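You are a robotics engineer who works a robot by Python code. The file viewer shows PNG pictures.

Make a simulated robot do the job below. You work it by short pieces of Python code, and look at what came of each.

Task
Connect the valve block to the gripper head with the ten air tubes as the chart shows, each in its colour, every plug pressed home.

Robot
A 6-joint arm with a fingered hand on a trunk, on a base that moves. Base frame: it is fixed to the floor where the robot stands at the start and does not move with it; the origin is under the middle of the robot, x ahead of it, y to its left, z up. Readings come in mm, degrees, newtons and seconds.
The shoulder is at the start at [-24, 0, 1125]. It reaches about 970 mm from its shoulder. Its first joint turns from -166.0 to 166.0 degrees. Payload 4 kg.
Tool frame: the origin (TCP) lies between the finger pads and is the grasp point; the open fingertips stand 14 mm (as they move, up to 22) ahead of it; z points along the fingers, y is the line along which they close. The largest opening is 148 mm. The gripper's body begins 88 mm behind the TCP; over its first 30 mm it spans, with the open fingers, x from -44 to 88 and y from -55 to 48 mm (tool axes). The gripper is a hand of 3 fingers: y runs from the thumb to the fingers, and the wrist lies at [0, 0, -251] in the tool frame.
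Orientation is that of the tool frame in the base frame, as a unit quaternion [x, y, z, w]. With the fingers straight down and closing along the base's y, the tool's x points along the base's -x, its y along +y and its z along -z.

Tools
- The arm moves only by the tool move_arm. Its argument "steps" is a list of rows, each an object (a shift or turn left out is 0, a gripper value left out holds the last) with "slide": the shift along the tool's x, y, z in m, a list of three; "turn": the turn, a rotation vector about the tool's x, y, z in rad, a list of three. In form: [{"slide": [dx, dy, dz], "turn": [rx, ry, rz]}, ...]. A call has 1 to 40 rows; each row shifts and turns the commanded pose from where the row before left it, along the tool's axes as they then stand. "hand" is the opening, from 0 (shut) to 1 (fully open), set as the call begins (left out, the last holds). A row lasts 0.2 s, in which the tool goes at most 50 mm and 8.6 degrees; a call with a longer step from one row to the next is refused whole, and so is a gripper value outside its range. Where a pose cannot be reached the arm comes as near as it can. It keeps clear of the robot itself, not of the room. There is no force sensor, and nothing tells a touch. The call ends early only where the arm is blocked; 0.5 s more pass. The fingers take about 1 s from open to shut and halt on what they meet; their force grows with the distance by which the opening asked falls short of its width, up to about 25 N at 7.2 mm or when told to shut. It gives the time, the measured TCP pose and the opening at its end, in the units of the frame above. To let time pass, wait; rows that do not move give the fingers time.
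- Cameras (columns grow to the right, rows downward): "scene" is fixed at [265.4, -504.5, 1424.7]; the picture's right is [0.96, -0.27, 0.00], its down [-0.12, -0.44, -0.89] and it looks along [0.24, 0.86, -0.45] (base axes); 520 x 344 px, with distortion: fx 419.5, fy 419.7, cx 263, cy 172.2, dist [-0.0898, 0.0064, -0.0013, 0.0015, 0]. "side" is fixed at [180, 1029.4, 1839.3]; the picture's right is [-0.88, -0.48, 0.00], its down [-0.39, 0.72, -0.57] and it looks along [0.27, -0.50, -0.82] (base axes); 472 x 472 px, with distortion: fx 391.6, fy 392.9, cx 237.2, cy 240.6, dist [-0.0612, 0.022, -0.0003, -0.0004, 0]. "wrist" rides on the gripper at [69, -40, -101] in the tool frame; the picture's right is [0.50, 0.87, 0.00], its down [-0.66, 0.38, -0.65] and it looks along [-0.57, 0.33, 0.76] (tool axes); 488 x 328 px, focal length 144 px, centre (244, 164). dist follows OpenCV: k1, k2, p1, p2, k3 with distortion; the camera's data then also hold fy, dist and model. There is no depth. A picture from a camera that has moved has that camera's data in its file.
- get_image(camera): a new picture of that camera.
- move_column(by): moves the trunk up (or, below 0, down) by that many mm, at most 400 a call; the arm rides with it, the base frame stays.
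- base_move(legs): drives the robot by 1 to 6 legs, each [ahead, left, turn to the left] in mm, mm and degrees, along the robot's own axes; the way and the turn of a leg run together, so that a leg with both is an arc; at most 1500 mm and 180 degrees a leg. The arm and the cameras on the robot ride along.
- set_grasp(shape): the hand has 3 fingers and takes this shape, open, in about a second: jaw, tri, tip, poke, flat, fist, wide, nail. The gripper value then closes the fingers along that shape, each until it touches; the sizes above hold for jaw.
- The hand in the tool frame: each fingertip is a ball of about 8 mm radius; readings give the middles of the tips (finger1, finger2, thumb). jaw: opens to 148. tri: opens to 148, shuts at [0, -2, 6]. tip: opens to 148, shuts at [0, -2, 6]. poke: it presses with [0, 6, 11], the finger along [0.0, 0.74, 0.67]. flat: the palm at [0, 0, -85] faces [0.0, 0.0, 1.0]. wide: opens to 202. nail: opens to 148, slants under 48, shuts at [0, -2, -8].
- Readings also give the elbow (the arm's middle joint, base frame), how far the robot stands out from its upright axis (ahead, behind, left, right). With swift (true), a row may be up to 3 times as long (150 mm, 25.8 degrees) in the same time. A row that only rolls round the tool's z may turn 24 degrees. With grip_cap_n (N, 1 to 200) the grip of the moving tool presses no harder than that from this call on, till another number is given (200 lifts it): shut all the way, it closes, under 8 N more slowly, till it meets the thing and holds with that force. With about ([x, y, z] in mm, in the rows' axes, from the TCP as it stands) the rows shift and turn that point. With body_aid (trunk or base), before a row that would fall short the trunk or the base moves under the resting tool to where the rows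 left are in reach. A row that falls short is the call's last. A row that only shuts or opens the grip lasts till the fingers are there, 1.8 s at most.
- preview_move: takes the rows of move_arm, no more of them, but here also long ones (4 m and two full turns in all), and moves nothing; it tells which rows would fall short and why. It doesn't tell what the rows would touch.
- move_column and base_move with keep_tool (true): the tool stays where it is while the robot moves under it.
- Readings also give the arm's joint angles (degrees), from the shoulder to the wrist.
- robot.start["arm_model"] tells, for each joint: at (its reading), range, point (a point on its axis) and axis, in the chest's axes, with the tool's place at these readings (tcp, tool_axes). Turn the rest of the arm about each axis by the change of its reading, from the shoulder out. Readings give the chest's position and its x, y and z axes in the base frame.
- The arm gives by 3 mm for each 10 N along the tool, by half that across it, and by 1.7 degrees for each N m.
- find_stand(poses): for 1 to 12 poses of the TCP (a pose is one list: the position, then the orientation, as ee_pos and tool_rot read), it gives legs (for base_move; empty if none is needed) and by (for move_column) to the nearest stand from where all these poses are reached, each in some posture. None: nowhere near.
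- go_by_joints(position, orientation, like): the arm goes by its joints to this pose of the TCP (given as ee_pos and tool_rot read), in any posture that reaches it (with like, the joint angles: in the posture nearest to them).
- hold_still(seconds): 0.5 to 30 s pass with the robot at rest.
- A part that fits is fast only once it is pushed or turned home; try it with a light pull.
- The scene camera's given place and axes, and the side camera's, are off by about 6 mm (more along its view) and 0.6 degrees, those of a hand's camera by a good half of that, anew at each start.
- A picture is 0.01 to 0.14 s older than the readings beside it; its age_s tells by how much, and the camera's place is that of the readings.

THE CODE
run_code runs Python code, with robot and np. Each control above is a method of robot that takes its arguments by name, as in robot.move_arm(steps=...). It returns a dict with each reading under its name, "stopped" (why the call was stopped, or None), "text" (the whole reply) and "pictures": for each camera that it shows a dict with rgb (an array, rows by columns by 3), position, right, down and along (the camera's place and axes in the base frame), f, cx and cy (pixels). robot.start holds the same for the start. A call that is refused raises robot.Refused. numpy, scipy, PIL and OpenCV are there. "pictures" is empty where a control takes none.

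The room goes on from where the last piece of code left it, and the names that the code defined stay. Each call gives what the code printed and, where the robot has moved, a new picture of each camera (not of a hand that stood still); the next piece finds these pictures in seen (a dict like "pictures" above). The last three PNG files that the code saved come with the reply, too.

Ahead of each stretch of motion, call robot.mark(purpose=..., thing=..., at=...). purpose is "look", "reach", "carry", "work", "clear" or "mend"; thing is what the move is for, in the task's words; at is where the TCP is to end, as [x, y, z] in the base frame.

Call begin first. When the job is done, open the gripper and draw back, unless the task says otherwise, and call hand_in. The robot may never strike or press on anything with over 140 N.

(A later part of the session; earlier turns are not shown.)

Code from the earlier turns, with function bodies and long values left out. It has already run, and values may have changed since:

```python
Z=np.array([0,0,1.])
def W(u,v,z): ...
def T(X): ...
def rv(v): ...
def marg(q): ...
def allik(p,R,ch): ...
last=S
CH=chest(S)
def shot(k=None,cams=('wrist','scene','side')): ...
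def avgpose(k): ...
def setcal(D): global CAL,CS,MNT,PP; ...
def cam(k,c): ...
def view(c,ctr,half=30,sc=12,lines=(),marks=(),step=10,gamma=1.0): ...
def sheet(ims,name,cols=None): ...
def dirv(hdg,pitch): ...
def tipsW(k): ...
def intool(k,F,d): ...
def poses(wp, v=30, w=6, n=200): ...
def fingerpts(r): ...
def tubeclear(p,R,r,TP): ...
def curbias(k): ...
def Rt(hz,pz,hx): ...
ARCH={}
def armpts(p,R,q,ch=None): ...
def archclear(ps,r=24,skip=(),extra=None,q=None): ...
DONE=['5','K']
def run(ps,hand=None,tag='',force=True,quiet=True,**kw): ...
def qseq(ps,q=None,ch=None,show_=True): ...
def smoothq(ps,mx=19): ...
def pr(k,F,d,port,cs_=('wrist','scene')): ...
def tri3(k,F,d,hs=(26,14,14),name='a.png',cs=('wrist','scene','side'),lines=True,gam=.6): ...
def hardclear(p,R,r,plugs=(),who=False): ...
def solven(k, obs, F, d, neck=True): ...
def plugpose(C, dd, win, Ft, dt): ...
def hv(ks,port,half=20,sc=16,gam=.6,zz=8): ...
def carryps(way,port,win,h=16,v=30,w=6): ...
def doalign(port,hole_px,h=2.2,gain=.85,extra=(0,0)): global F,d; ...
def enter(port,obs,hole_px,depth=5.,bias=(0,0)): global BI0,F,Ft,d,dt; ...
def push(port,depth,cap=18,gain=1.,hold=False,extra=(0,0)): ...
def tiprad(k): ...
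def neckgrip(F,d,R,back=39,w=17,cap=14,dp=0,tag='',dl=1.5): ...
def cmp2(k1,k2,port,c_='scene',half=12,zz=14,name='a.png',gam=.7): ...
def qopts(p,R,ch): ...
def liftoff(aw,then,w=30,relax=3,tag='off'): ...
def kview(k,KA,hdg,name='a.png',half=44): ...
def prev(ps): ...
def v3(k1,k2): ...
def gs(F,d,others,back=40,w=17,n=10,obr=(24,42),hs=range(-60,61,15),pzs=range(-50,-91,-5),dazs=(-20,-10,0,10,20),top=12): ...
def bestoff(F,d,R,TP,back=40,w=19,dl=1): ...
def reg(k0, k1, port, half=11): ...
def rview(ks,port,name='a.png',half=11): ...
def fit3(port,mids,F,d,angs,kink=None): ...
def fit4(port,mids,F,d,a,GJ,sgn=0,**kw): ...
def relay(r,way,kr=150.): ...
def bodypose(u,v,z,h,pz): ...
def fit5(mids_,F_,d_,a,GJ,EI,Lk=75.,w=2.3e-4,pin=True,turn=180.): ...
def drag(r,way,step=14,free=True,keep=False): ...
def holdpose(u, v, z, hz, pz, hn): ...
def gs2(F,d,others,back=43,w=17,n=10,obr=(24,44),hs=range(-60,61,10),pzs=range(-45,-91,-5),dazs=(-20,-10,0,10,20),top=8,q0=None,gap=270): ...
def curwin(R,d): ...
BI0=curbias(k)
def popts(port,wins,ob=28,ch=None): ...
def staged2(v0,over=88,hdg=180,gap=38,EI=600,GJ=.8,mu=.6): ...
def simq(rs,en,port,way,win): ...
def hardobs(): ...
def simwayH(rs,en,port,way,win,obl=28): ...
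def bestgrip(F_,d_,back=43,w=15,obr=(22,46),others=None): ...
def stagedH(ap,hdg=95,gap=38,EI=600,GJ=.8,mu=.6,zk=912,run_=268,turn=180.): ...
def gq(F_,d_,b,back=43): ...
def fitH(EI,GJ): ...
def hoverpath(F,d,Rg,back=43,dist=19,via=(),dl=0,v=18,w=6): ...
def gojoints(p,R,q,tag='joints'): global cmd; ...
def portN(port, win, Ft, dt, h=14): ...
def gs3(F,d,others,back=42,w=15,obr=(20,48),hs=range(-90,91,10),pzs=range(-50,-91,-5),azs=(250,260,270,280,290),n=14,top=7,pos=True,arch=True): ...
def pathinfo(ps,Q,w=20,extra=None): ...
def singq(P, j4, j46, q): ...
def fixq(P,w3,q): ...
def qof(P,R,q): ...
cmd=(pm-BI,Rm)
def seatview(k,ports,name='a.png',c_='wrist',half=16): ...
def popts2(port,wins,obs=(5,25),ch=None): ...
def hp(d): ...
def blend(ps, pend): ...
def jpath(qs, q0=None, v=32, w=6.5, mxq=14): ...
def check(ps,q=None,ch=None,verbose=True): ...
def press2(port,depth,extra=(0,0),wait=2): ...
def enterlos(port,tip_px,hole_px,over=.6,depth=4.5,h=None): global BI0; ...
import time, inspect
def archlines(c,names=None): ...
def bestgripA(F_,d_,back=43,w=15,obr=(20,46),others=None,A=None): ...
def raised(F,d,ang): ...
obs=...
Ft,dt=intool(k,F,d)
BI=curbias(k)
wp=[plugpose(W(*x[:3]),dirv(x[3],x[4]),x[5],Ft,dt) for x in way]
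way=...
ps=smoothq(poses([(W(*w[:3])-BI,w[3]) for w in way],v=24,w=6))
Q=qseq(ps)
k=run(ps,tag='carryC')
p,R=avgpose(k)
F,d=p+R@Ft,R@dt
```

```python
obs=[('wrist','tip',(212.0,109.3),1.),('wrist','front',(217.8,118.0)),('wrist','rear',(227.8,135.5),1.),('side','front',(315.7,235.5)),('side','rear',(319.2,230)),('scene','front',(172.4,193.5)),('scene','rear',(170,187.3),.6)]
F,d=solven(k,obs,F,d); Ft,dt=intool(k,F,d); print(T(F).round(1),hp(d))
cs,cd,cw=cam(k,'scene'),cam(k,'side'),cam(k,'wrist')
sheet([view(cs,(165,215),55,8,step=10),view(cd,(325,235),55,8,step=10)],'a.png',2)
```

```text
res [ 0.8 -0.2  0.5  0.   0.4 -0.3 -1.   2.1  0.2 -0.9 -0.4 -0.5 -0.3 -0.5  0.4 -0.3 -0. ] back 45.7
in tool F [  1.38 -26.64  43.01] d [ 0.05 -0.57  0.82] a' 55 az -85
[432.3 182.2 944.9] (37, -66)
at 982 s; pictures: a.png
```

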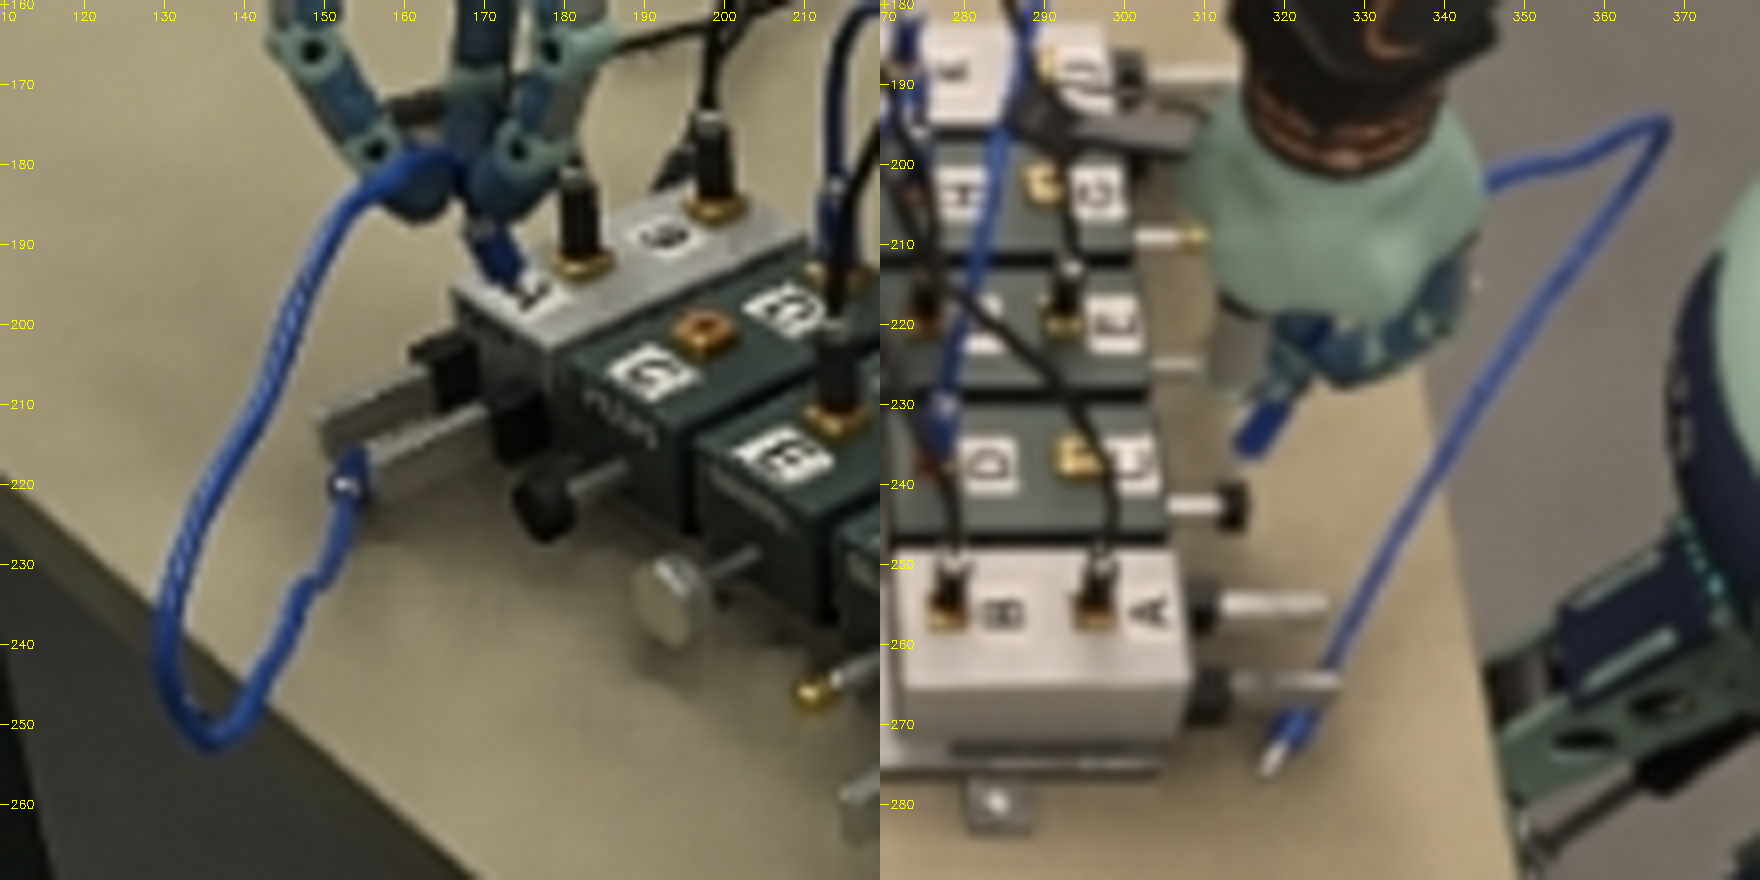

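```python
def rate(port,wins,Ft,dt,h=-12):
    for win in wins:
        p_,R_=portN(port,win,Ft,dt,h=h); qs=[q for q in allik(p_,R_,CH) if marg(q).min()>0]
        if not qs: print(win,'no reach'); continue
        A=armpts(p_,R_,qs[0]); o={}
        for n,v in ARCH.items():
            a=int(tubeclear(p_,R_,10,v)); b=int((np.linalg.norm(A[:,None,:3]-v[None],axis=2).min(1)-A[:,3]-3).min())
            if min(a,b)<10: o[n]=(a,b)
        print(win,o,hardclear(p_,R_,20,DONE,True),[q.round().astype(int).tolist() for q in qs])
rate('C',[255,270,285,300,315,330,345,0],Ft,dt)
print(fingerpts(10).round()[:19], fingerpts(10).round()[57:])
```

```text
255 {'9D': (1, 98), '3A': (-30, -4)} (11.2, 'plugA', 'f2.9') [[-28, 23, 115, -31, 65, 149], [-28, 23, 115, 149, -65, -31]]
270 {'9D': (9, 106), '3A': (-15, 15)} (8.6, 'plugA', 'f2.10') [[-31, 20, 121, -39, 59, 145], [-31, 20, 121, 141, -59, -35]]
285 {'3A': (-1, 32)} (14.1, 'plugA', 'f2.9') [[-33, 16, 128, -48, 53, 141], [-33, 16, 128, 132, -53, -39]]
300 {'3A': (3, 48)} (23.8, 'plugA', 'f2.8') [[-34, 13, 135, -59, 47, 139], [-34, 13, 135, 121, -47, -41]]
315 {'3A': (5, 63)} (26.9, 'plugD', 'f0.0') [[-34, 9, 141, -72, 41, 137], [-34, 9, 141, 108, -41, -43]]
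330 no reach
345 no reach
0 no reach
[[  9.   5.   6.   8.]
 [ 11.   6.   3.   9.]
 [ 12.   7.   0.   9.]
 [ 14.   8.  -2.   9.]
 [ 16.   9.  -5.  10.]
 [ 18.  10.  -8.  10.]
 [ 20.  11. -11.  10.]
 [ 23.  13. -16.  10.]
 [ 27.  15. -21.  10.]
 [ 30.  17. -26.  11.]
 [ 33.  19. -30.  11.]
 [ 37.  21. -35.  11.]
 [ 40.  23. -40.  12.]
 [ 39.  22. -48.  11.]
 [ 38.  22. -56.  11.]
 [ 36.  21. -64.  11.]
 [ 35.  20. -72.  11.]
 [ 34.  20. -80.  11.]
 [ 33.  19. -88.  11.]] [[   0.    0. -112.   46.]
 [  76.  -44. -110.   22.]]
at 982 s; pictures: none, as the robot has not moved
```

```python
BI=curbias(k)
way=[(428,172,950,40,-76,255),(445,162,950,60,-86,284)]
ps=carryps(way,'C',290,h=15,v=20,w=6); Q=qseq(ps); pathinfo(ps,Q,w=6); prev(ps)
k=run(ps,tag='overC'); time.sleep(.5); shot(k); print(last['grip_width'])
p,R=avgpose(k); F,d=p+R@Ft,R@dt; tri3(k,F,d,hs=(26,14,14))
```

```text
j3 [133, 133, 133, 133, 134, 134, 135, 135, 136, 136, 136, 135, 133, 131, 130]
j4 [-12, -16, -20, -23, -27, -30, -32, -35, -38, -40, -43, -45, -47, -48, -48]
j5 [50, 51, 52, 53, 53, 54, 54, 55, 55, 55, 54, 55, 55, 55, 55]
j6 [162, 162, 162, 162, 161, 159, 157, 154, 151, 148, 144, 140, 137, 136, 136]
rows 15 hard [66, 67, 68, 69, 70, 72, 73, 73, 73, 72, 70, 63, 51, 44, 42]
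tubes [32, 26, 17, 10, 8, 10, 15, 22, 28, 35, 40, 36, 22, 14, 11]
tcp [[418, 170, 993], [419, 169, 996], [419, 168, 999], [421, 166, 1000], [426, 164, 1000], [437, 162, 1001], [469, 162, 997], [486, 163, 993]]
preview: every row is in reach | fingertips at the last pose, as now bent (base frame): [[357.0, 382.0, 990.0], [345.0, 367.0, 991.0], [342.0, 382.0, 984.0]]
t=987.0 stop: None TCP(uvz) [487.09 160.57 993.6 ] err(uvz) [ 8.88 -1.81 -4.5 ] rot [ 0.15 -0.01 -0.25] w 4.3 [[9.3, 4.0, 5.8], [-9.4, 3.9, 6.3], [-0.1, -9.0, 4.8]] q [-34.  12. 129. -49.  54. 136.]
4.3
wrist {'tip': (212.8, 109.1), 'front': (218.0, 118.0), 'rear': (228.2, 135.2), 'end': (231.5, 140.7)}
scene {'tip': (198.1, 194.6), 'front': (197.7, 189.5), 'rear': (196.9, 180.4), 'end': (196.7, 177.8)}
side {'tip': (294.3, 232.8), 'front': (294.9, 229.9), 'rear': (296.0, 224.8), 'end': (296.3, 223.2)}
at 987 s; pictures: scene, wrist, side, a.png
```

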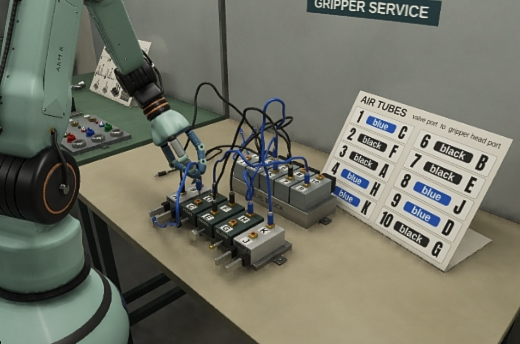

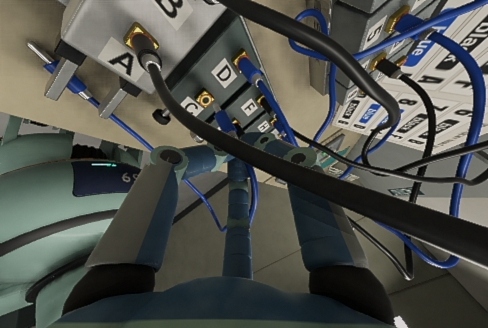

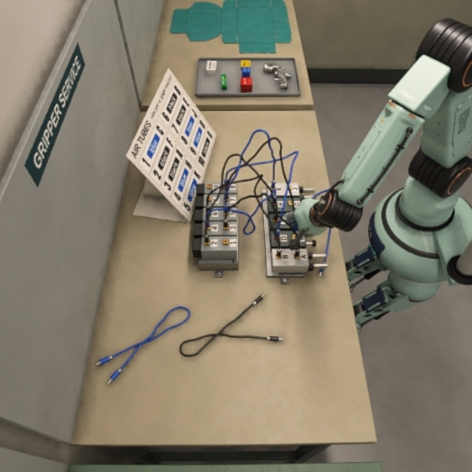

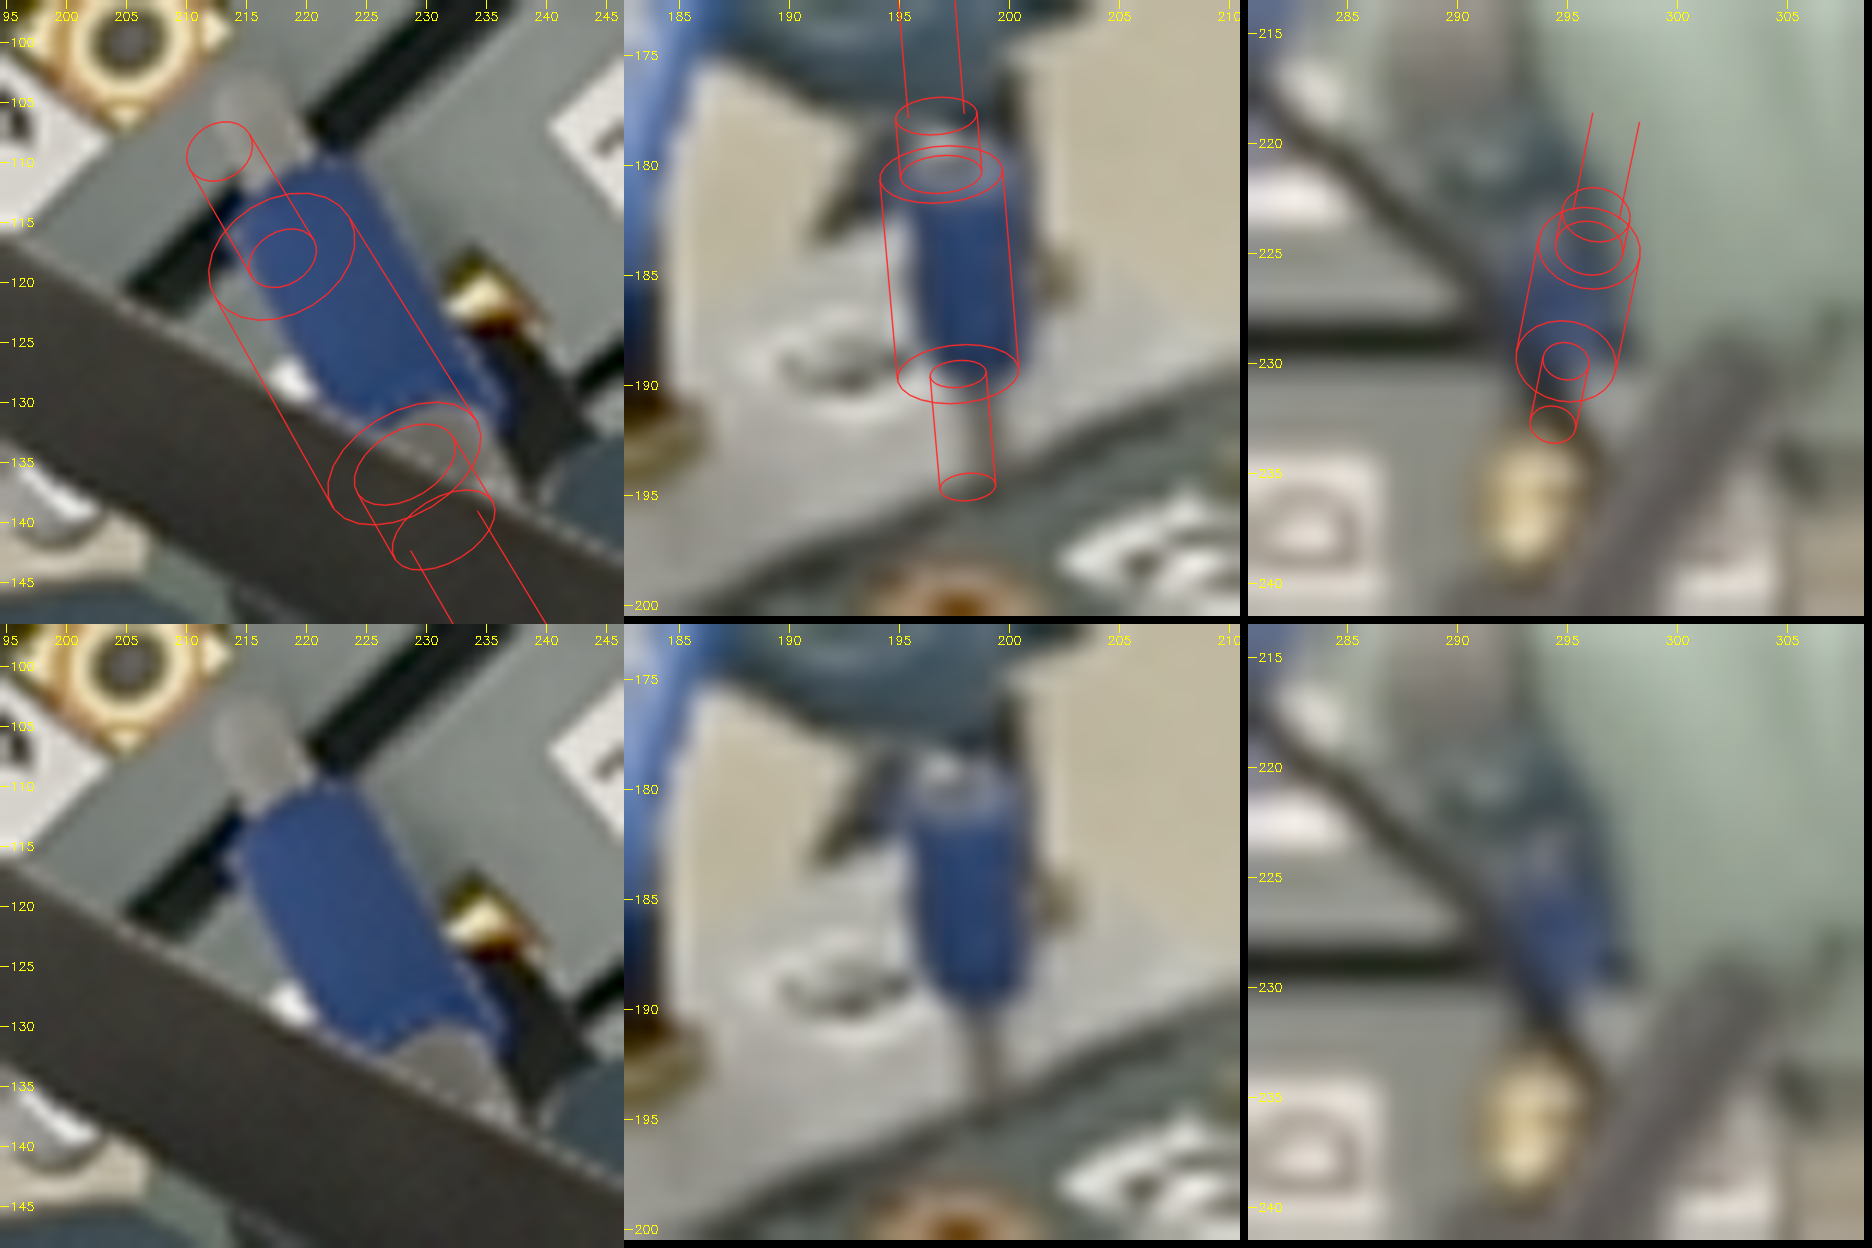

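```python
obs=[('wrist','tip',(215.2,105.3)),('wrist','front',(219.8,114.8)),('wrist','rear',(230,133.5),1.),('scene','tip',(199,193.6),.5),('scene','front',(198.5,188.8)),('scene','rear',(198,180)),('side','front',(294.5,229.3),.6)]
F,d=solven(k,obs,F,d); Ft,dt=intool(k,F,d); print(T(F).round(1),hp(d)); pr(k,F,d,'C')
BI=curbias(k)
k=doalign('C',(205.2,100.0),h=2.4)
```

```text
res [-0.7  0.2  0.6  0.4  0.2 -0.1  0.3  0.2  0.5 -0.1 -0.9  0.1 -1.4  1.5 -0.4  0.2  0. ] back 45.8
in tool F [  5.21 -26.12  43.11] d [ 0.11 -0.58  0.81] a' 54 az -79
[491.5 159.5 942.8] (41, -86)
wrist {'tip': (214.9, 105.4), 'front': (220.1, 115.0), 'rear': (230.2, 133.4), 'end': (233.3, 139.2)} hole [205.5 100.8]
scene {'tip': (199.2, 193.7), 'front': (198.6, 188.8), 'rear': (197.7, 180.0), 'end': (197.5, 177.5)} hole [197.6 200.2]
hole [0.4 0.9 0. ]
t=988.1 stop: None TCP(uvz) [483.67 163.06 981.3 ] err(uvz) [ 8.51 -2.16 -4.41] rot [-0.19 -0.05 -0.29] w 4.3 [[9.3, 4.0, 5.8], [-9.4, 3.9, 6.3], [-0.1, -9.0, 4.8]] q [-34.  15. 128. -48.  56. 136.]
tip [0.2 0.3 2.7] [ 0.01  0.   -1.  ]
wrist {'tip': (214.9, 105.4), 'front': (220.1, 115.0), 'rear': (230.2, 133.4), 'end': (233.3, 139.2)} hole [213.9 103.9]
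scene {'tip': (197.5, 199.1), 'front': (197.0, 194.0), 'rear': (196.2, 185.1), 'end': (195.9, 182.5)} hole [197.6 200.2]
at 988 s; pictures: scene, wrist, side, a.png
```

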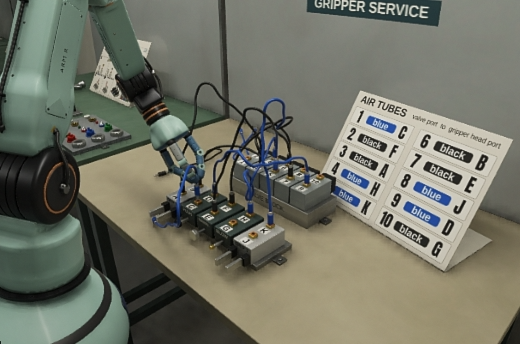

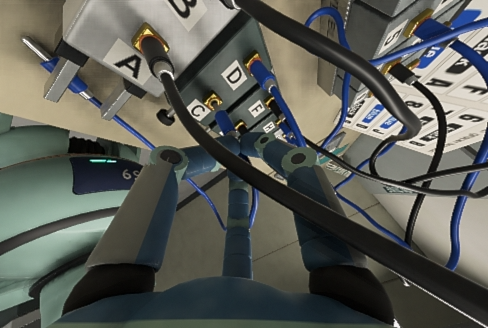

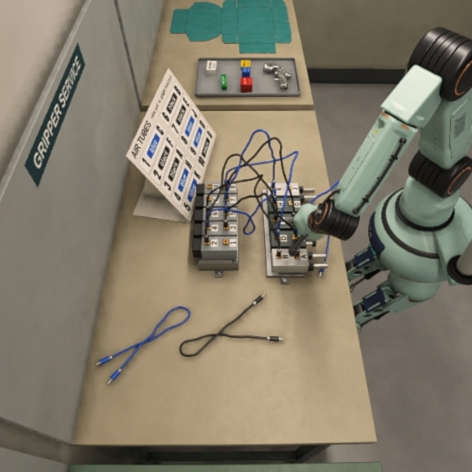

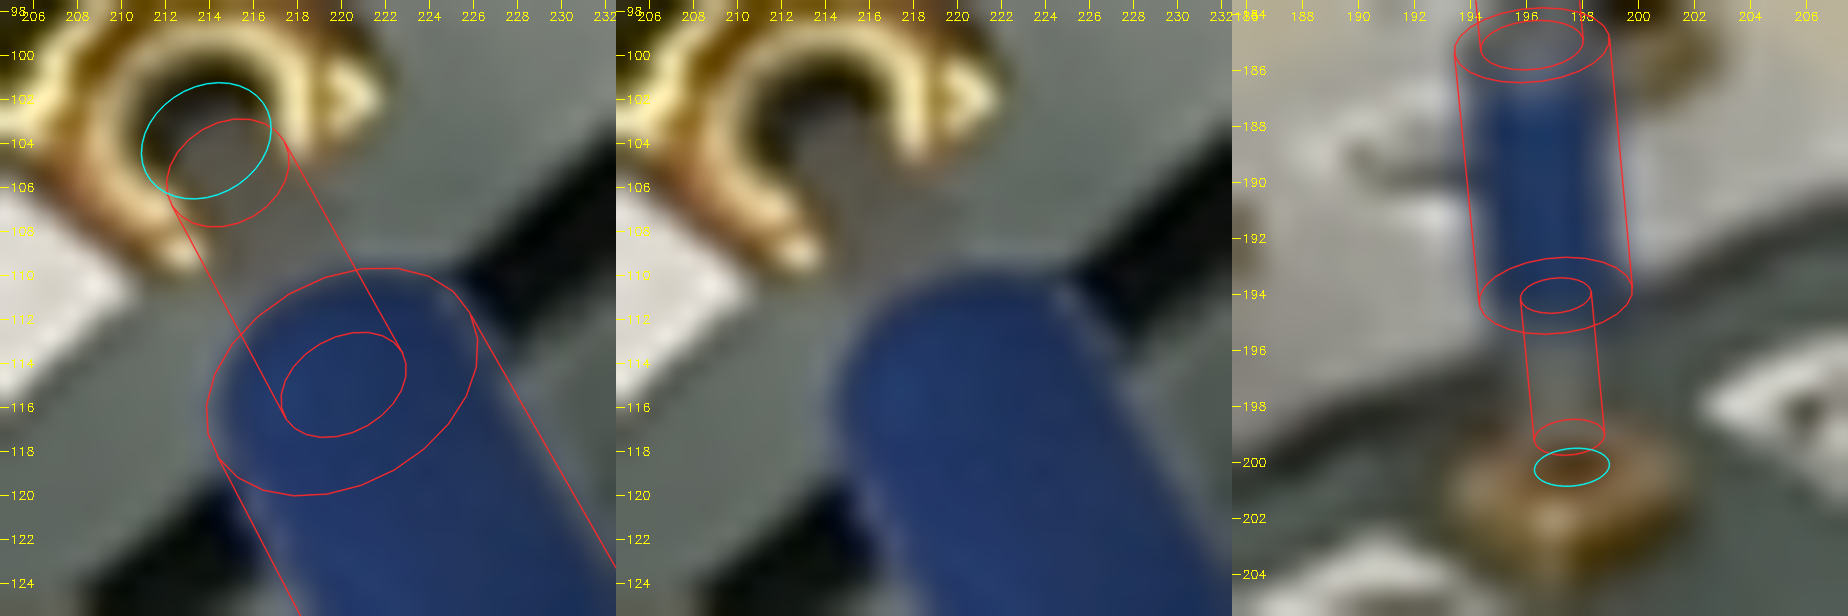

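```python
obs=[('wrist','tip',(215.1,105.3)),('wrist','front',(220.4,114.9)),('scene','tip',(197.4,199.0),.5),('scene','front',(196.9,193.8)),('scene','rear',(196.3,185.1))]
k=enter('C',obs,(213.7,103.3))
```

```text
res [-0.2 -0.1 -0.2  0.2  0.3 -0.1  0.6  0.3 -0.3 -0.4 -0.4  0.2 -0. ] back 45.5
in tool F [  5.43 -26.01  42.84] d [ 0.12 -0.58  0.81] a' 54 az -79
hole [0.4 0.7 0. ] shift [-0.2  0.   0. ] h 3.0 [ 0.01  0.01 -1.  ]
t=989.3 stop: None TCP(uvz) [484.23 164.46 972.9 ] err(uvz) [ 9.3  -0.79 -4.82] rot [-0.2  -0.08 -0.38] w 4.5 [[9.3, 4.0, 5.8], [-9.4, 3.9, 6.3], [0.3, -7.9, 5.5]] q [-34.  16. 128. -49.  55. 137.]
give [0.1 0.7 0.5]
at 989 s; pictures: scene, wrist, side, a.png
```

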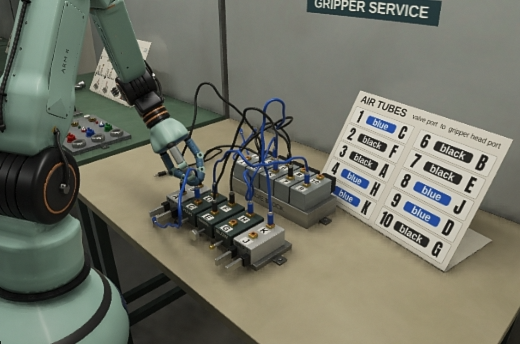

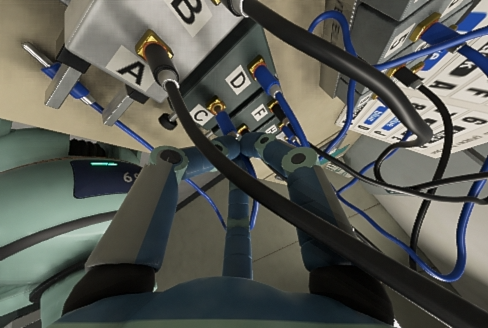

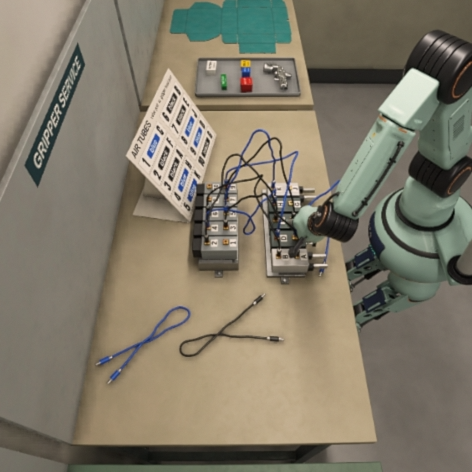

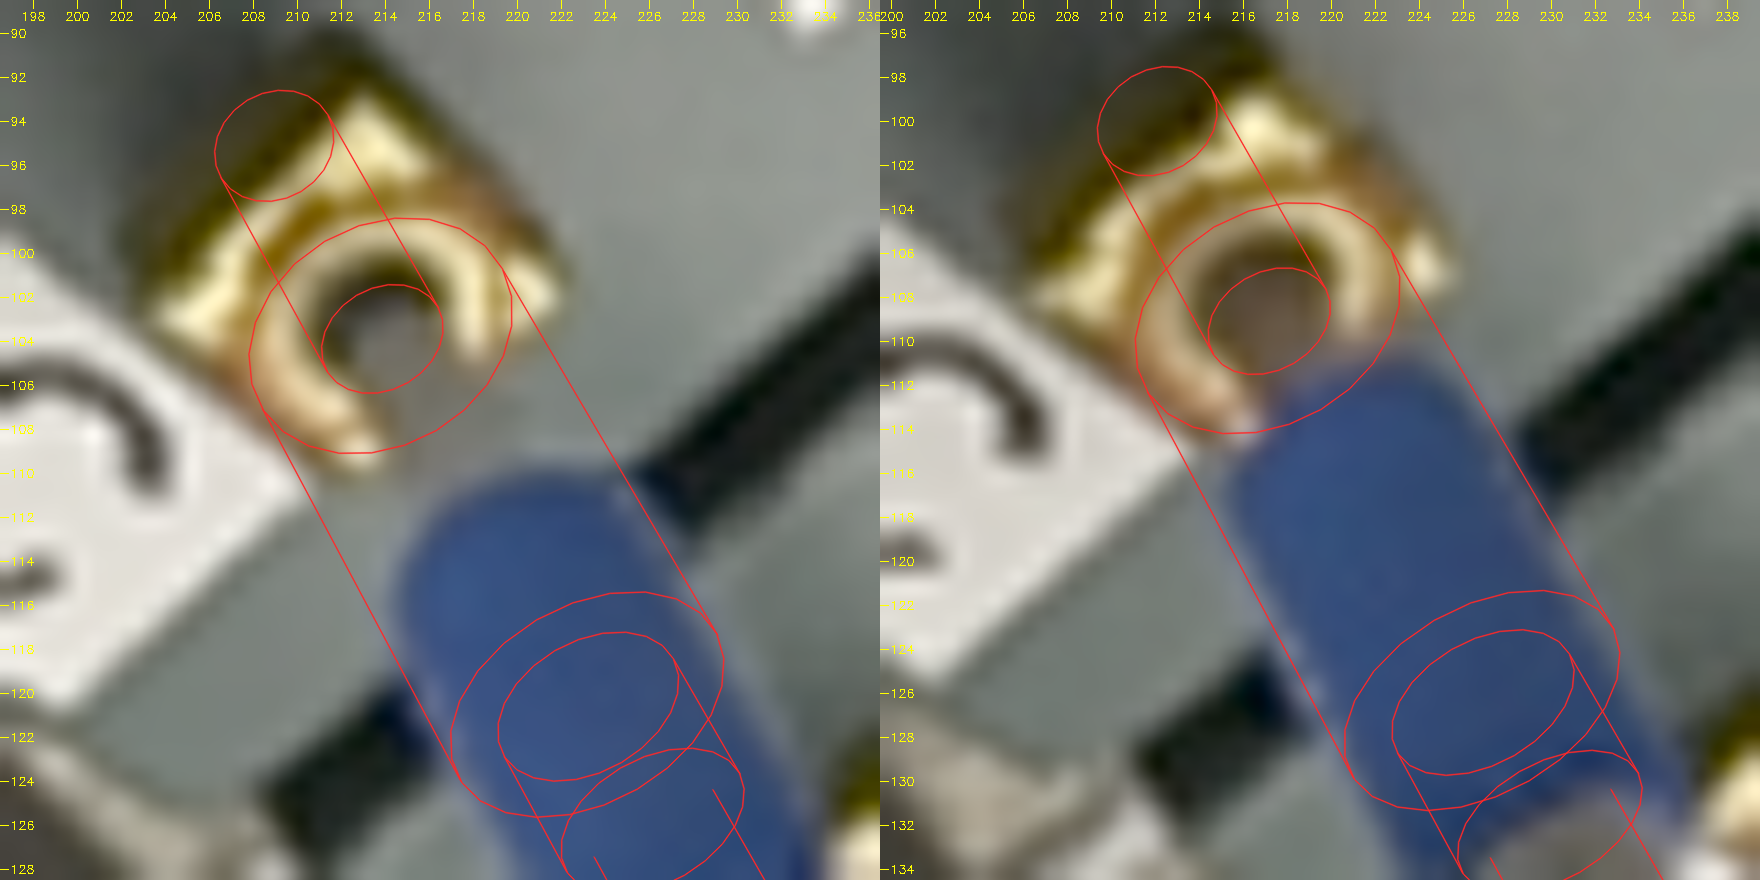

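```python
p,R=cmd; G=p+R@np.array([0,0,5.5]); ax=np.cross(R[:,2],-Z); ax/=np.linalg.norm(ax)
for ang in (0,8,14,20,26):
  for yaw in (0,-12,12):
    Q_=rv(Z*np.radians(yaw))@rv(ax*np.radians(ang)); R2=Q_@R; p2=G-R2@np.array([0,0,5.5])+BI0-Z*15
    print(ang,yaw,{n:int(tubeclear(p2,R2,10,v)) for n,v in ARCH.items() if tubeclear(p2,R2,10,v)<12},hardclear(p2,R2,10,DONE,True))
```

```text
0 0 {'3A': -5} (14.7, 'plugA', 'f2.10')
0 -12 {'3A': -14} (6.7, 'plugA', 'f2.11')
0 12 {'3A': -2} (23.9, 'plugA', 'f2.9')
8 0 {'3A': -1} (19.7, 'plugA', 'f2.10')
8 -12 {'9D': 9, '3A': -11} (13.5, 'plugA', 'f2.10')
8 12 {'3A': 4} (26.2, 'C', 'f2.0')
14 0 {'3A': 1} (23.4, 'plugA', 'f2.9')
14 -12 {'9D': 6, '3A': -6} (18.6, 'plugA', 'f2.10')
14 12 {'3A': 9} (27.1, 'C', 'f2.0')
20 0 {'9D': 9, '3A': 5} (26.6, 'plugD', 'f0.5')
20 -12 {'9D': 2, '3A': 0} (23.1, 'plugA', 'f2.9')
20 12 {'3A': 11} (27.7, 'plugD', 'f0.4')
26 0 {'9D': 5, '3A': 4} (26.0, 'plugD', 'f0.5')
26 -12 {'9D': -1, '3A': 0} (26.2, 'plugD', 'f0.5')
26 12 {} (26.8, 'plugD', 'f0.4')
at 989 s; pictures: none, as the robot has not moved
```

```python
k0=k
def pivot(ang,yaw,down,n,off=np.zeros(3),base=None):
    p,R=base or cmd; G=p+R@np.array([0,0,5.5]); ax=np.cross(R[:,2],-Z); ax/=np.linalg.norm(ax); o=[]
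    for t in np.arange(1,n+1)/n:
        R2=rv(Z*np.radians(yaw*t))@rv(ax*np.radians(ang*t))@R; o.append((G-R2@np.array([0,0,5.5])-Z*down*t+off*t,R2))
    return o
p,R=cmd; print((T(tipsW(k).mean(0))-T(PP['C'])).round(1))
off=(PP['C']-tipsW(k).mean(0))*[1,1,0]*.5
ps=[(p-Z*2+off*.5,R),(p-Z*4+off,R)]; ps+=pivot(20,6,3,7,base=ps[-1]); qseq(ps)
robot.mark(purpose='work',thing='press the plug into port C',at=(PP['C']+Z*44).round().tolist())
k=run(ps,tag='pivotC',grip_cap_n=14); print('give',T(curbias(k)-BI0).round(1),last['fingertips'],'tips',(T(tipsW(k).mean(0))-T(PP['C'])).round(1)); hv([k0,k],'C',sc=22)
```

```text
[-0.7  1.4 55. ]
j3 [129, 129, 130, 131, 131, 132, 132, 132, 132]
j4 [-49, -49, -48, -46, -44, -42, -39, -36, -32]
j5 [55, 55, 52, 50, 47, 45, 42, 40, 38]
j6 [137, 137, 134, 131, 127, 123, 118, 112, 106]
t=991.5 stop: None TCP(uvz) [485.65 163.1  968.2 ] err(uvz) [10.04  0.27 -3.36] rot [-0.13 -0.13 -0.08] w 3.9 [[8.4, 5.1, 5.7], [-10.2, 4.7, 5.9], [0.0, -7.5, 4.6]] q [-22.   8. 131. -32.  38. 106.]
give [0.3 1.  1.1] [[8.4, 5.1, 5.7], [-10.2, 4.7, 5.9], [0.0, -7.5, 4.6]] tips [-0.4  0.3 49.2]
at 992 s; pictures: scene, wrist, side, a.png
```

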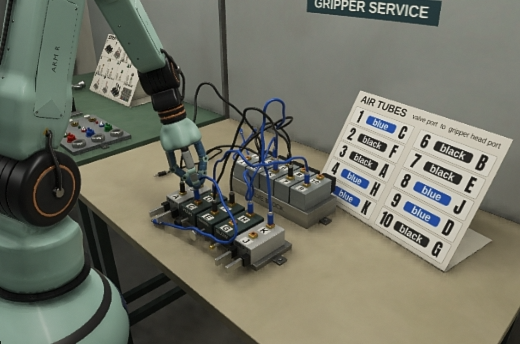

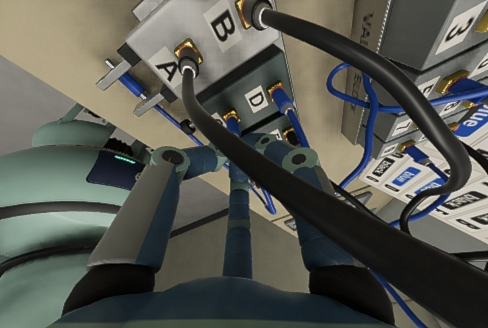

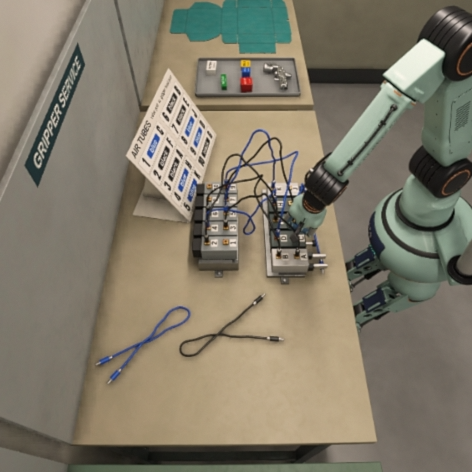

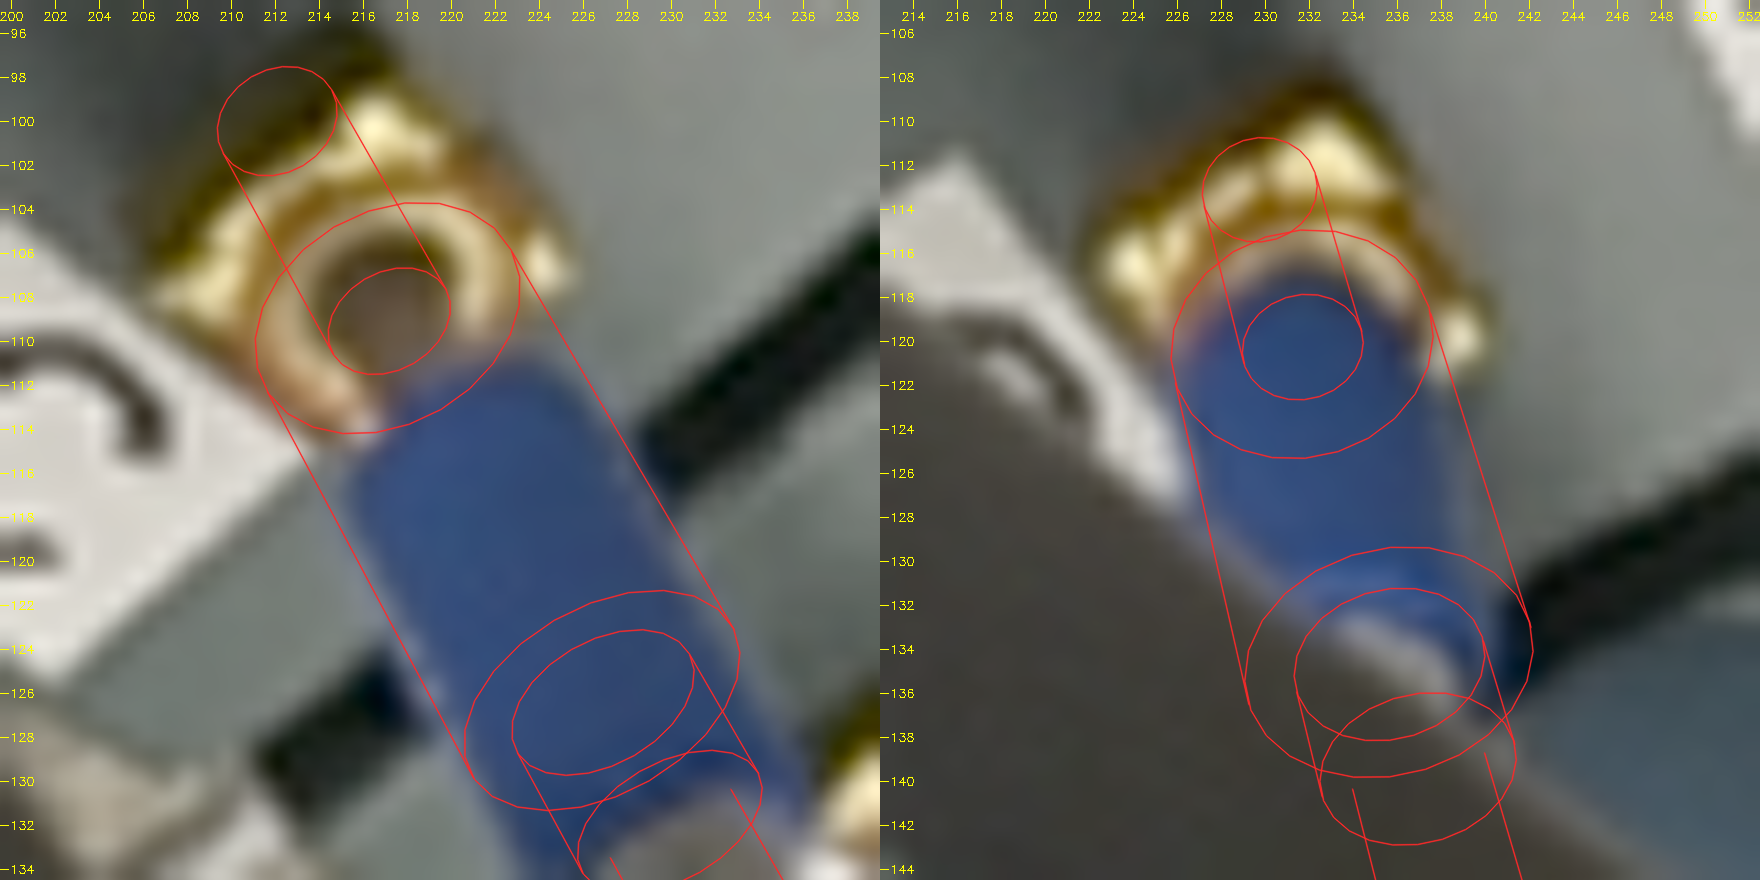

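```python
k=push('C',9,gain=.6,cap=14)
k=press2('C',11)
```

```text
t=992.8 stop: None TCP(uvz) [483.79 161.62 962.9 ] err(uvz) [ 7.96 -1.03  0.34] rot [-0.13 -0.13 -0.08] w 4.1 [[6.5, 6.2, 5.3], [-11.4, 4.7, 5.4], [0.5, -5.5, 3.8]] q [-22.   9. 131. -33.  37. 107.]
give [-0.5  0.2  4.4] [[6.5, 6.2, 5.3], [-11.4, 4.7, 5.4], [0.5, -5.5, 3.8]] tips [-1.3 -1.8 44.4]
t=995.2 stop: None TCP(uvz) [483.68 162.25 956.2 ] err(uvz) [ 7.86 -0.4   4.64] rot [-0.13 -0.37 -0.15] w 4.0 [[3.5, 6.3, 4.9], [-10.6, 6.2, 5.7], [0.0, -3.4, 2.8]] q [-22.  10. 132. -34.  36. 109.]
give [-1.   1.4  9.6] [[3.5, 6.3, 4.9], [-10.6, 6.2, 5.7], [0.0, -3.4, 2.8]] tips [-1.9 -2.  39.4]
at 995 s; pictures: scene, wrist, side, a.png
```

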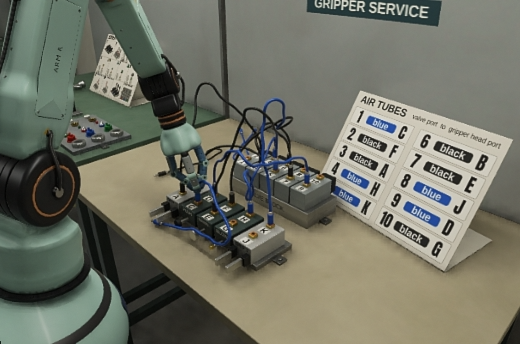

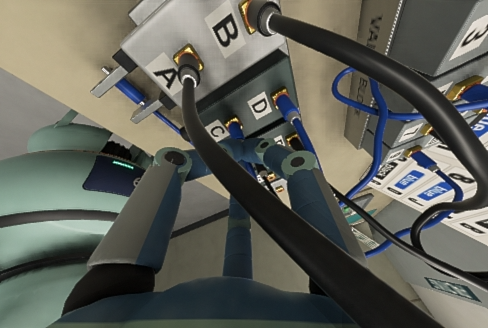

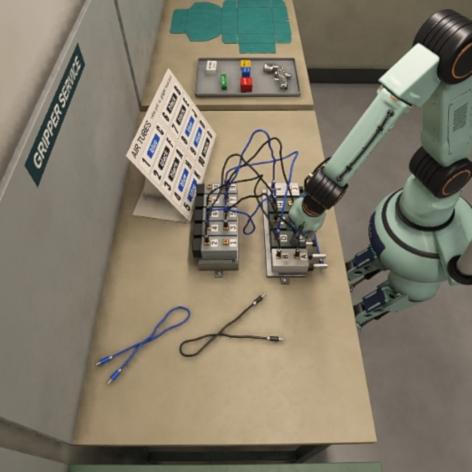

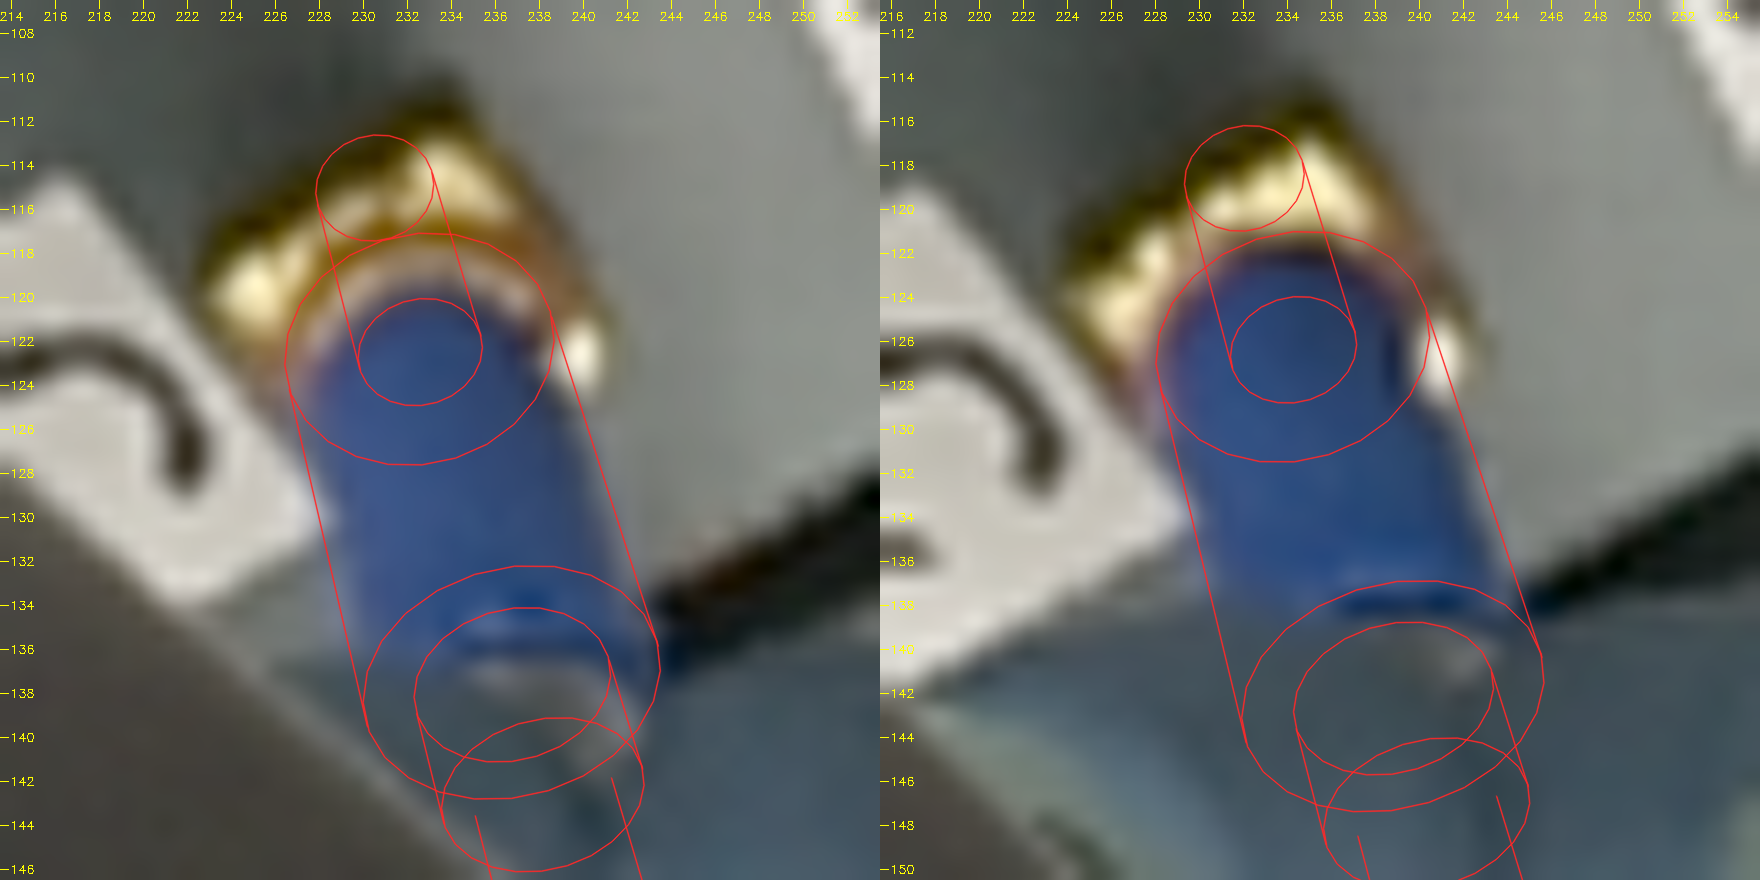

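```python
k=press2('C',2.5,wait=0); seatview(k,['C','D','A'],'b.png')
```

```text
t=995.9 stop: None TCP(uvz) [484.13 163.26 956.2 ] err(uvz) [8.31 0.61 7.14] rot [-0.24 -0.24 -0.07] w 4.7 [[3.5, 6.3, 4.9], [-9.9, 6.5, 4.8], [0.0, -3.4, 2.8]] q [-22.  10. 131. -34.  36. 109.]
give [-0.5  2.2 11.9] [[3.5, 6.3, 4.9], [-9.9, 6.5, 4.8], [0.0, -3.4, 2.8]] tips [-1.2 -1.1 39.5]
at 996 s; pictures: scene, wrist, side, a.png, b.png
```

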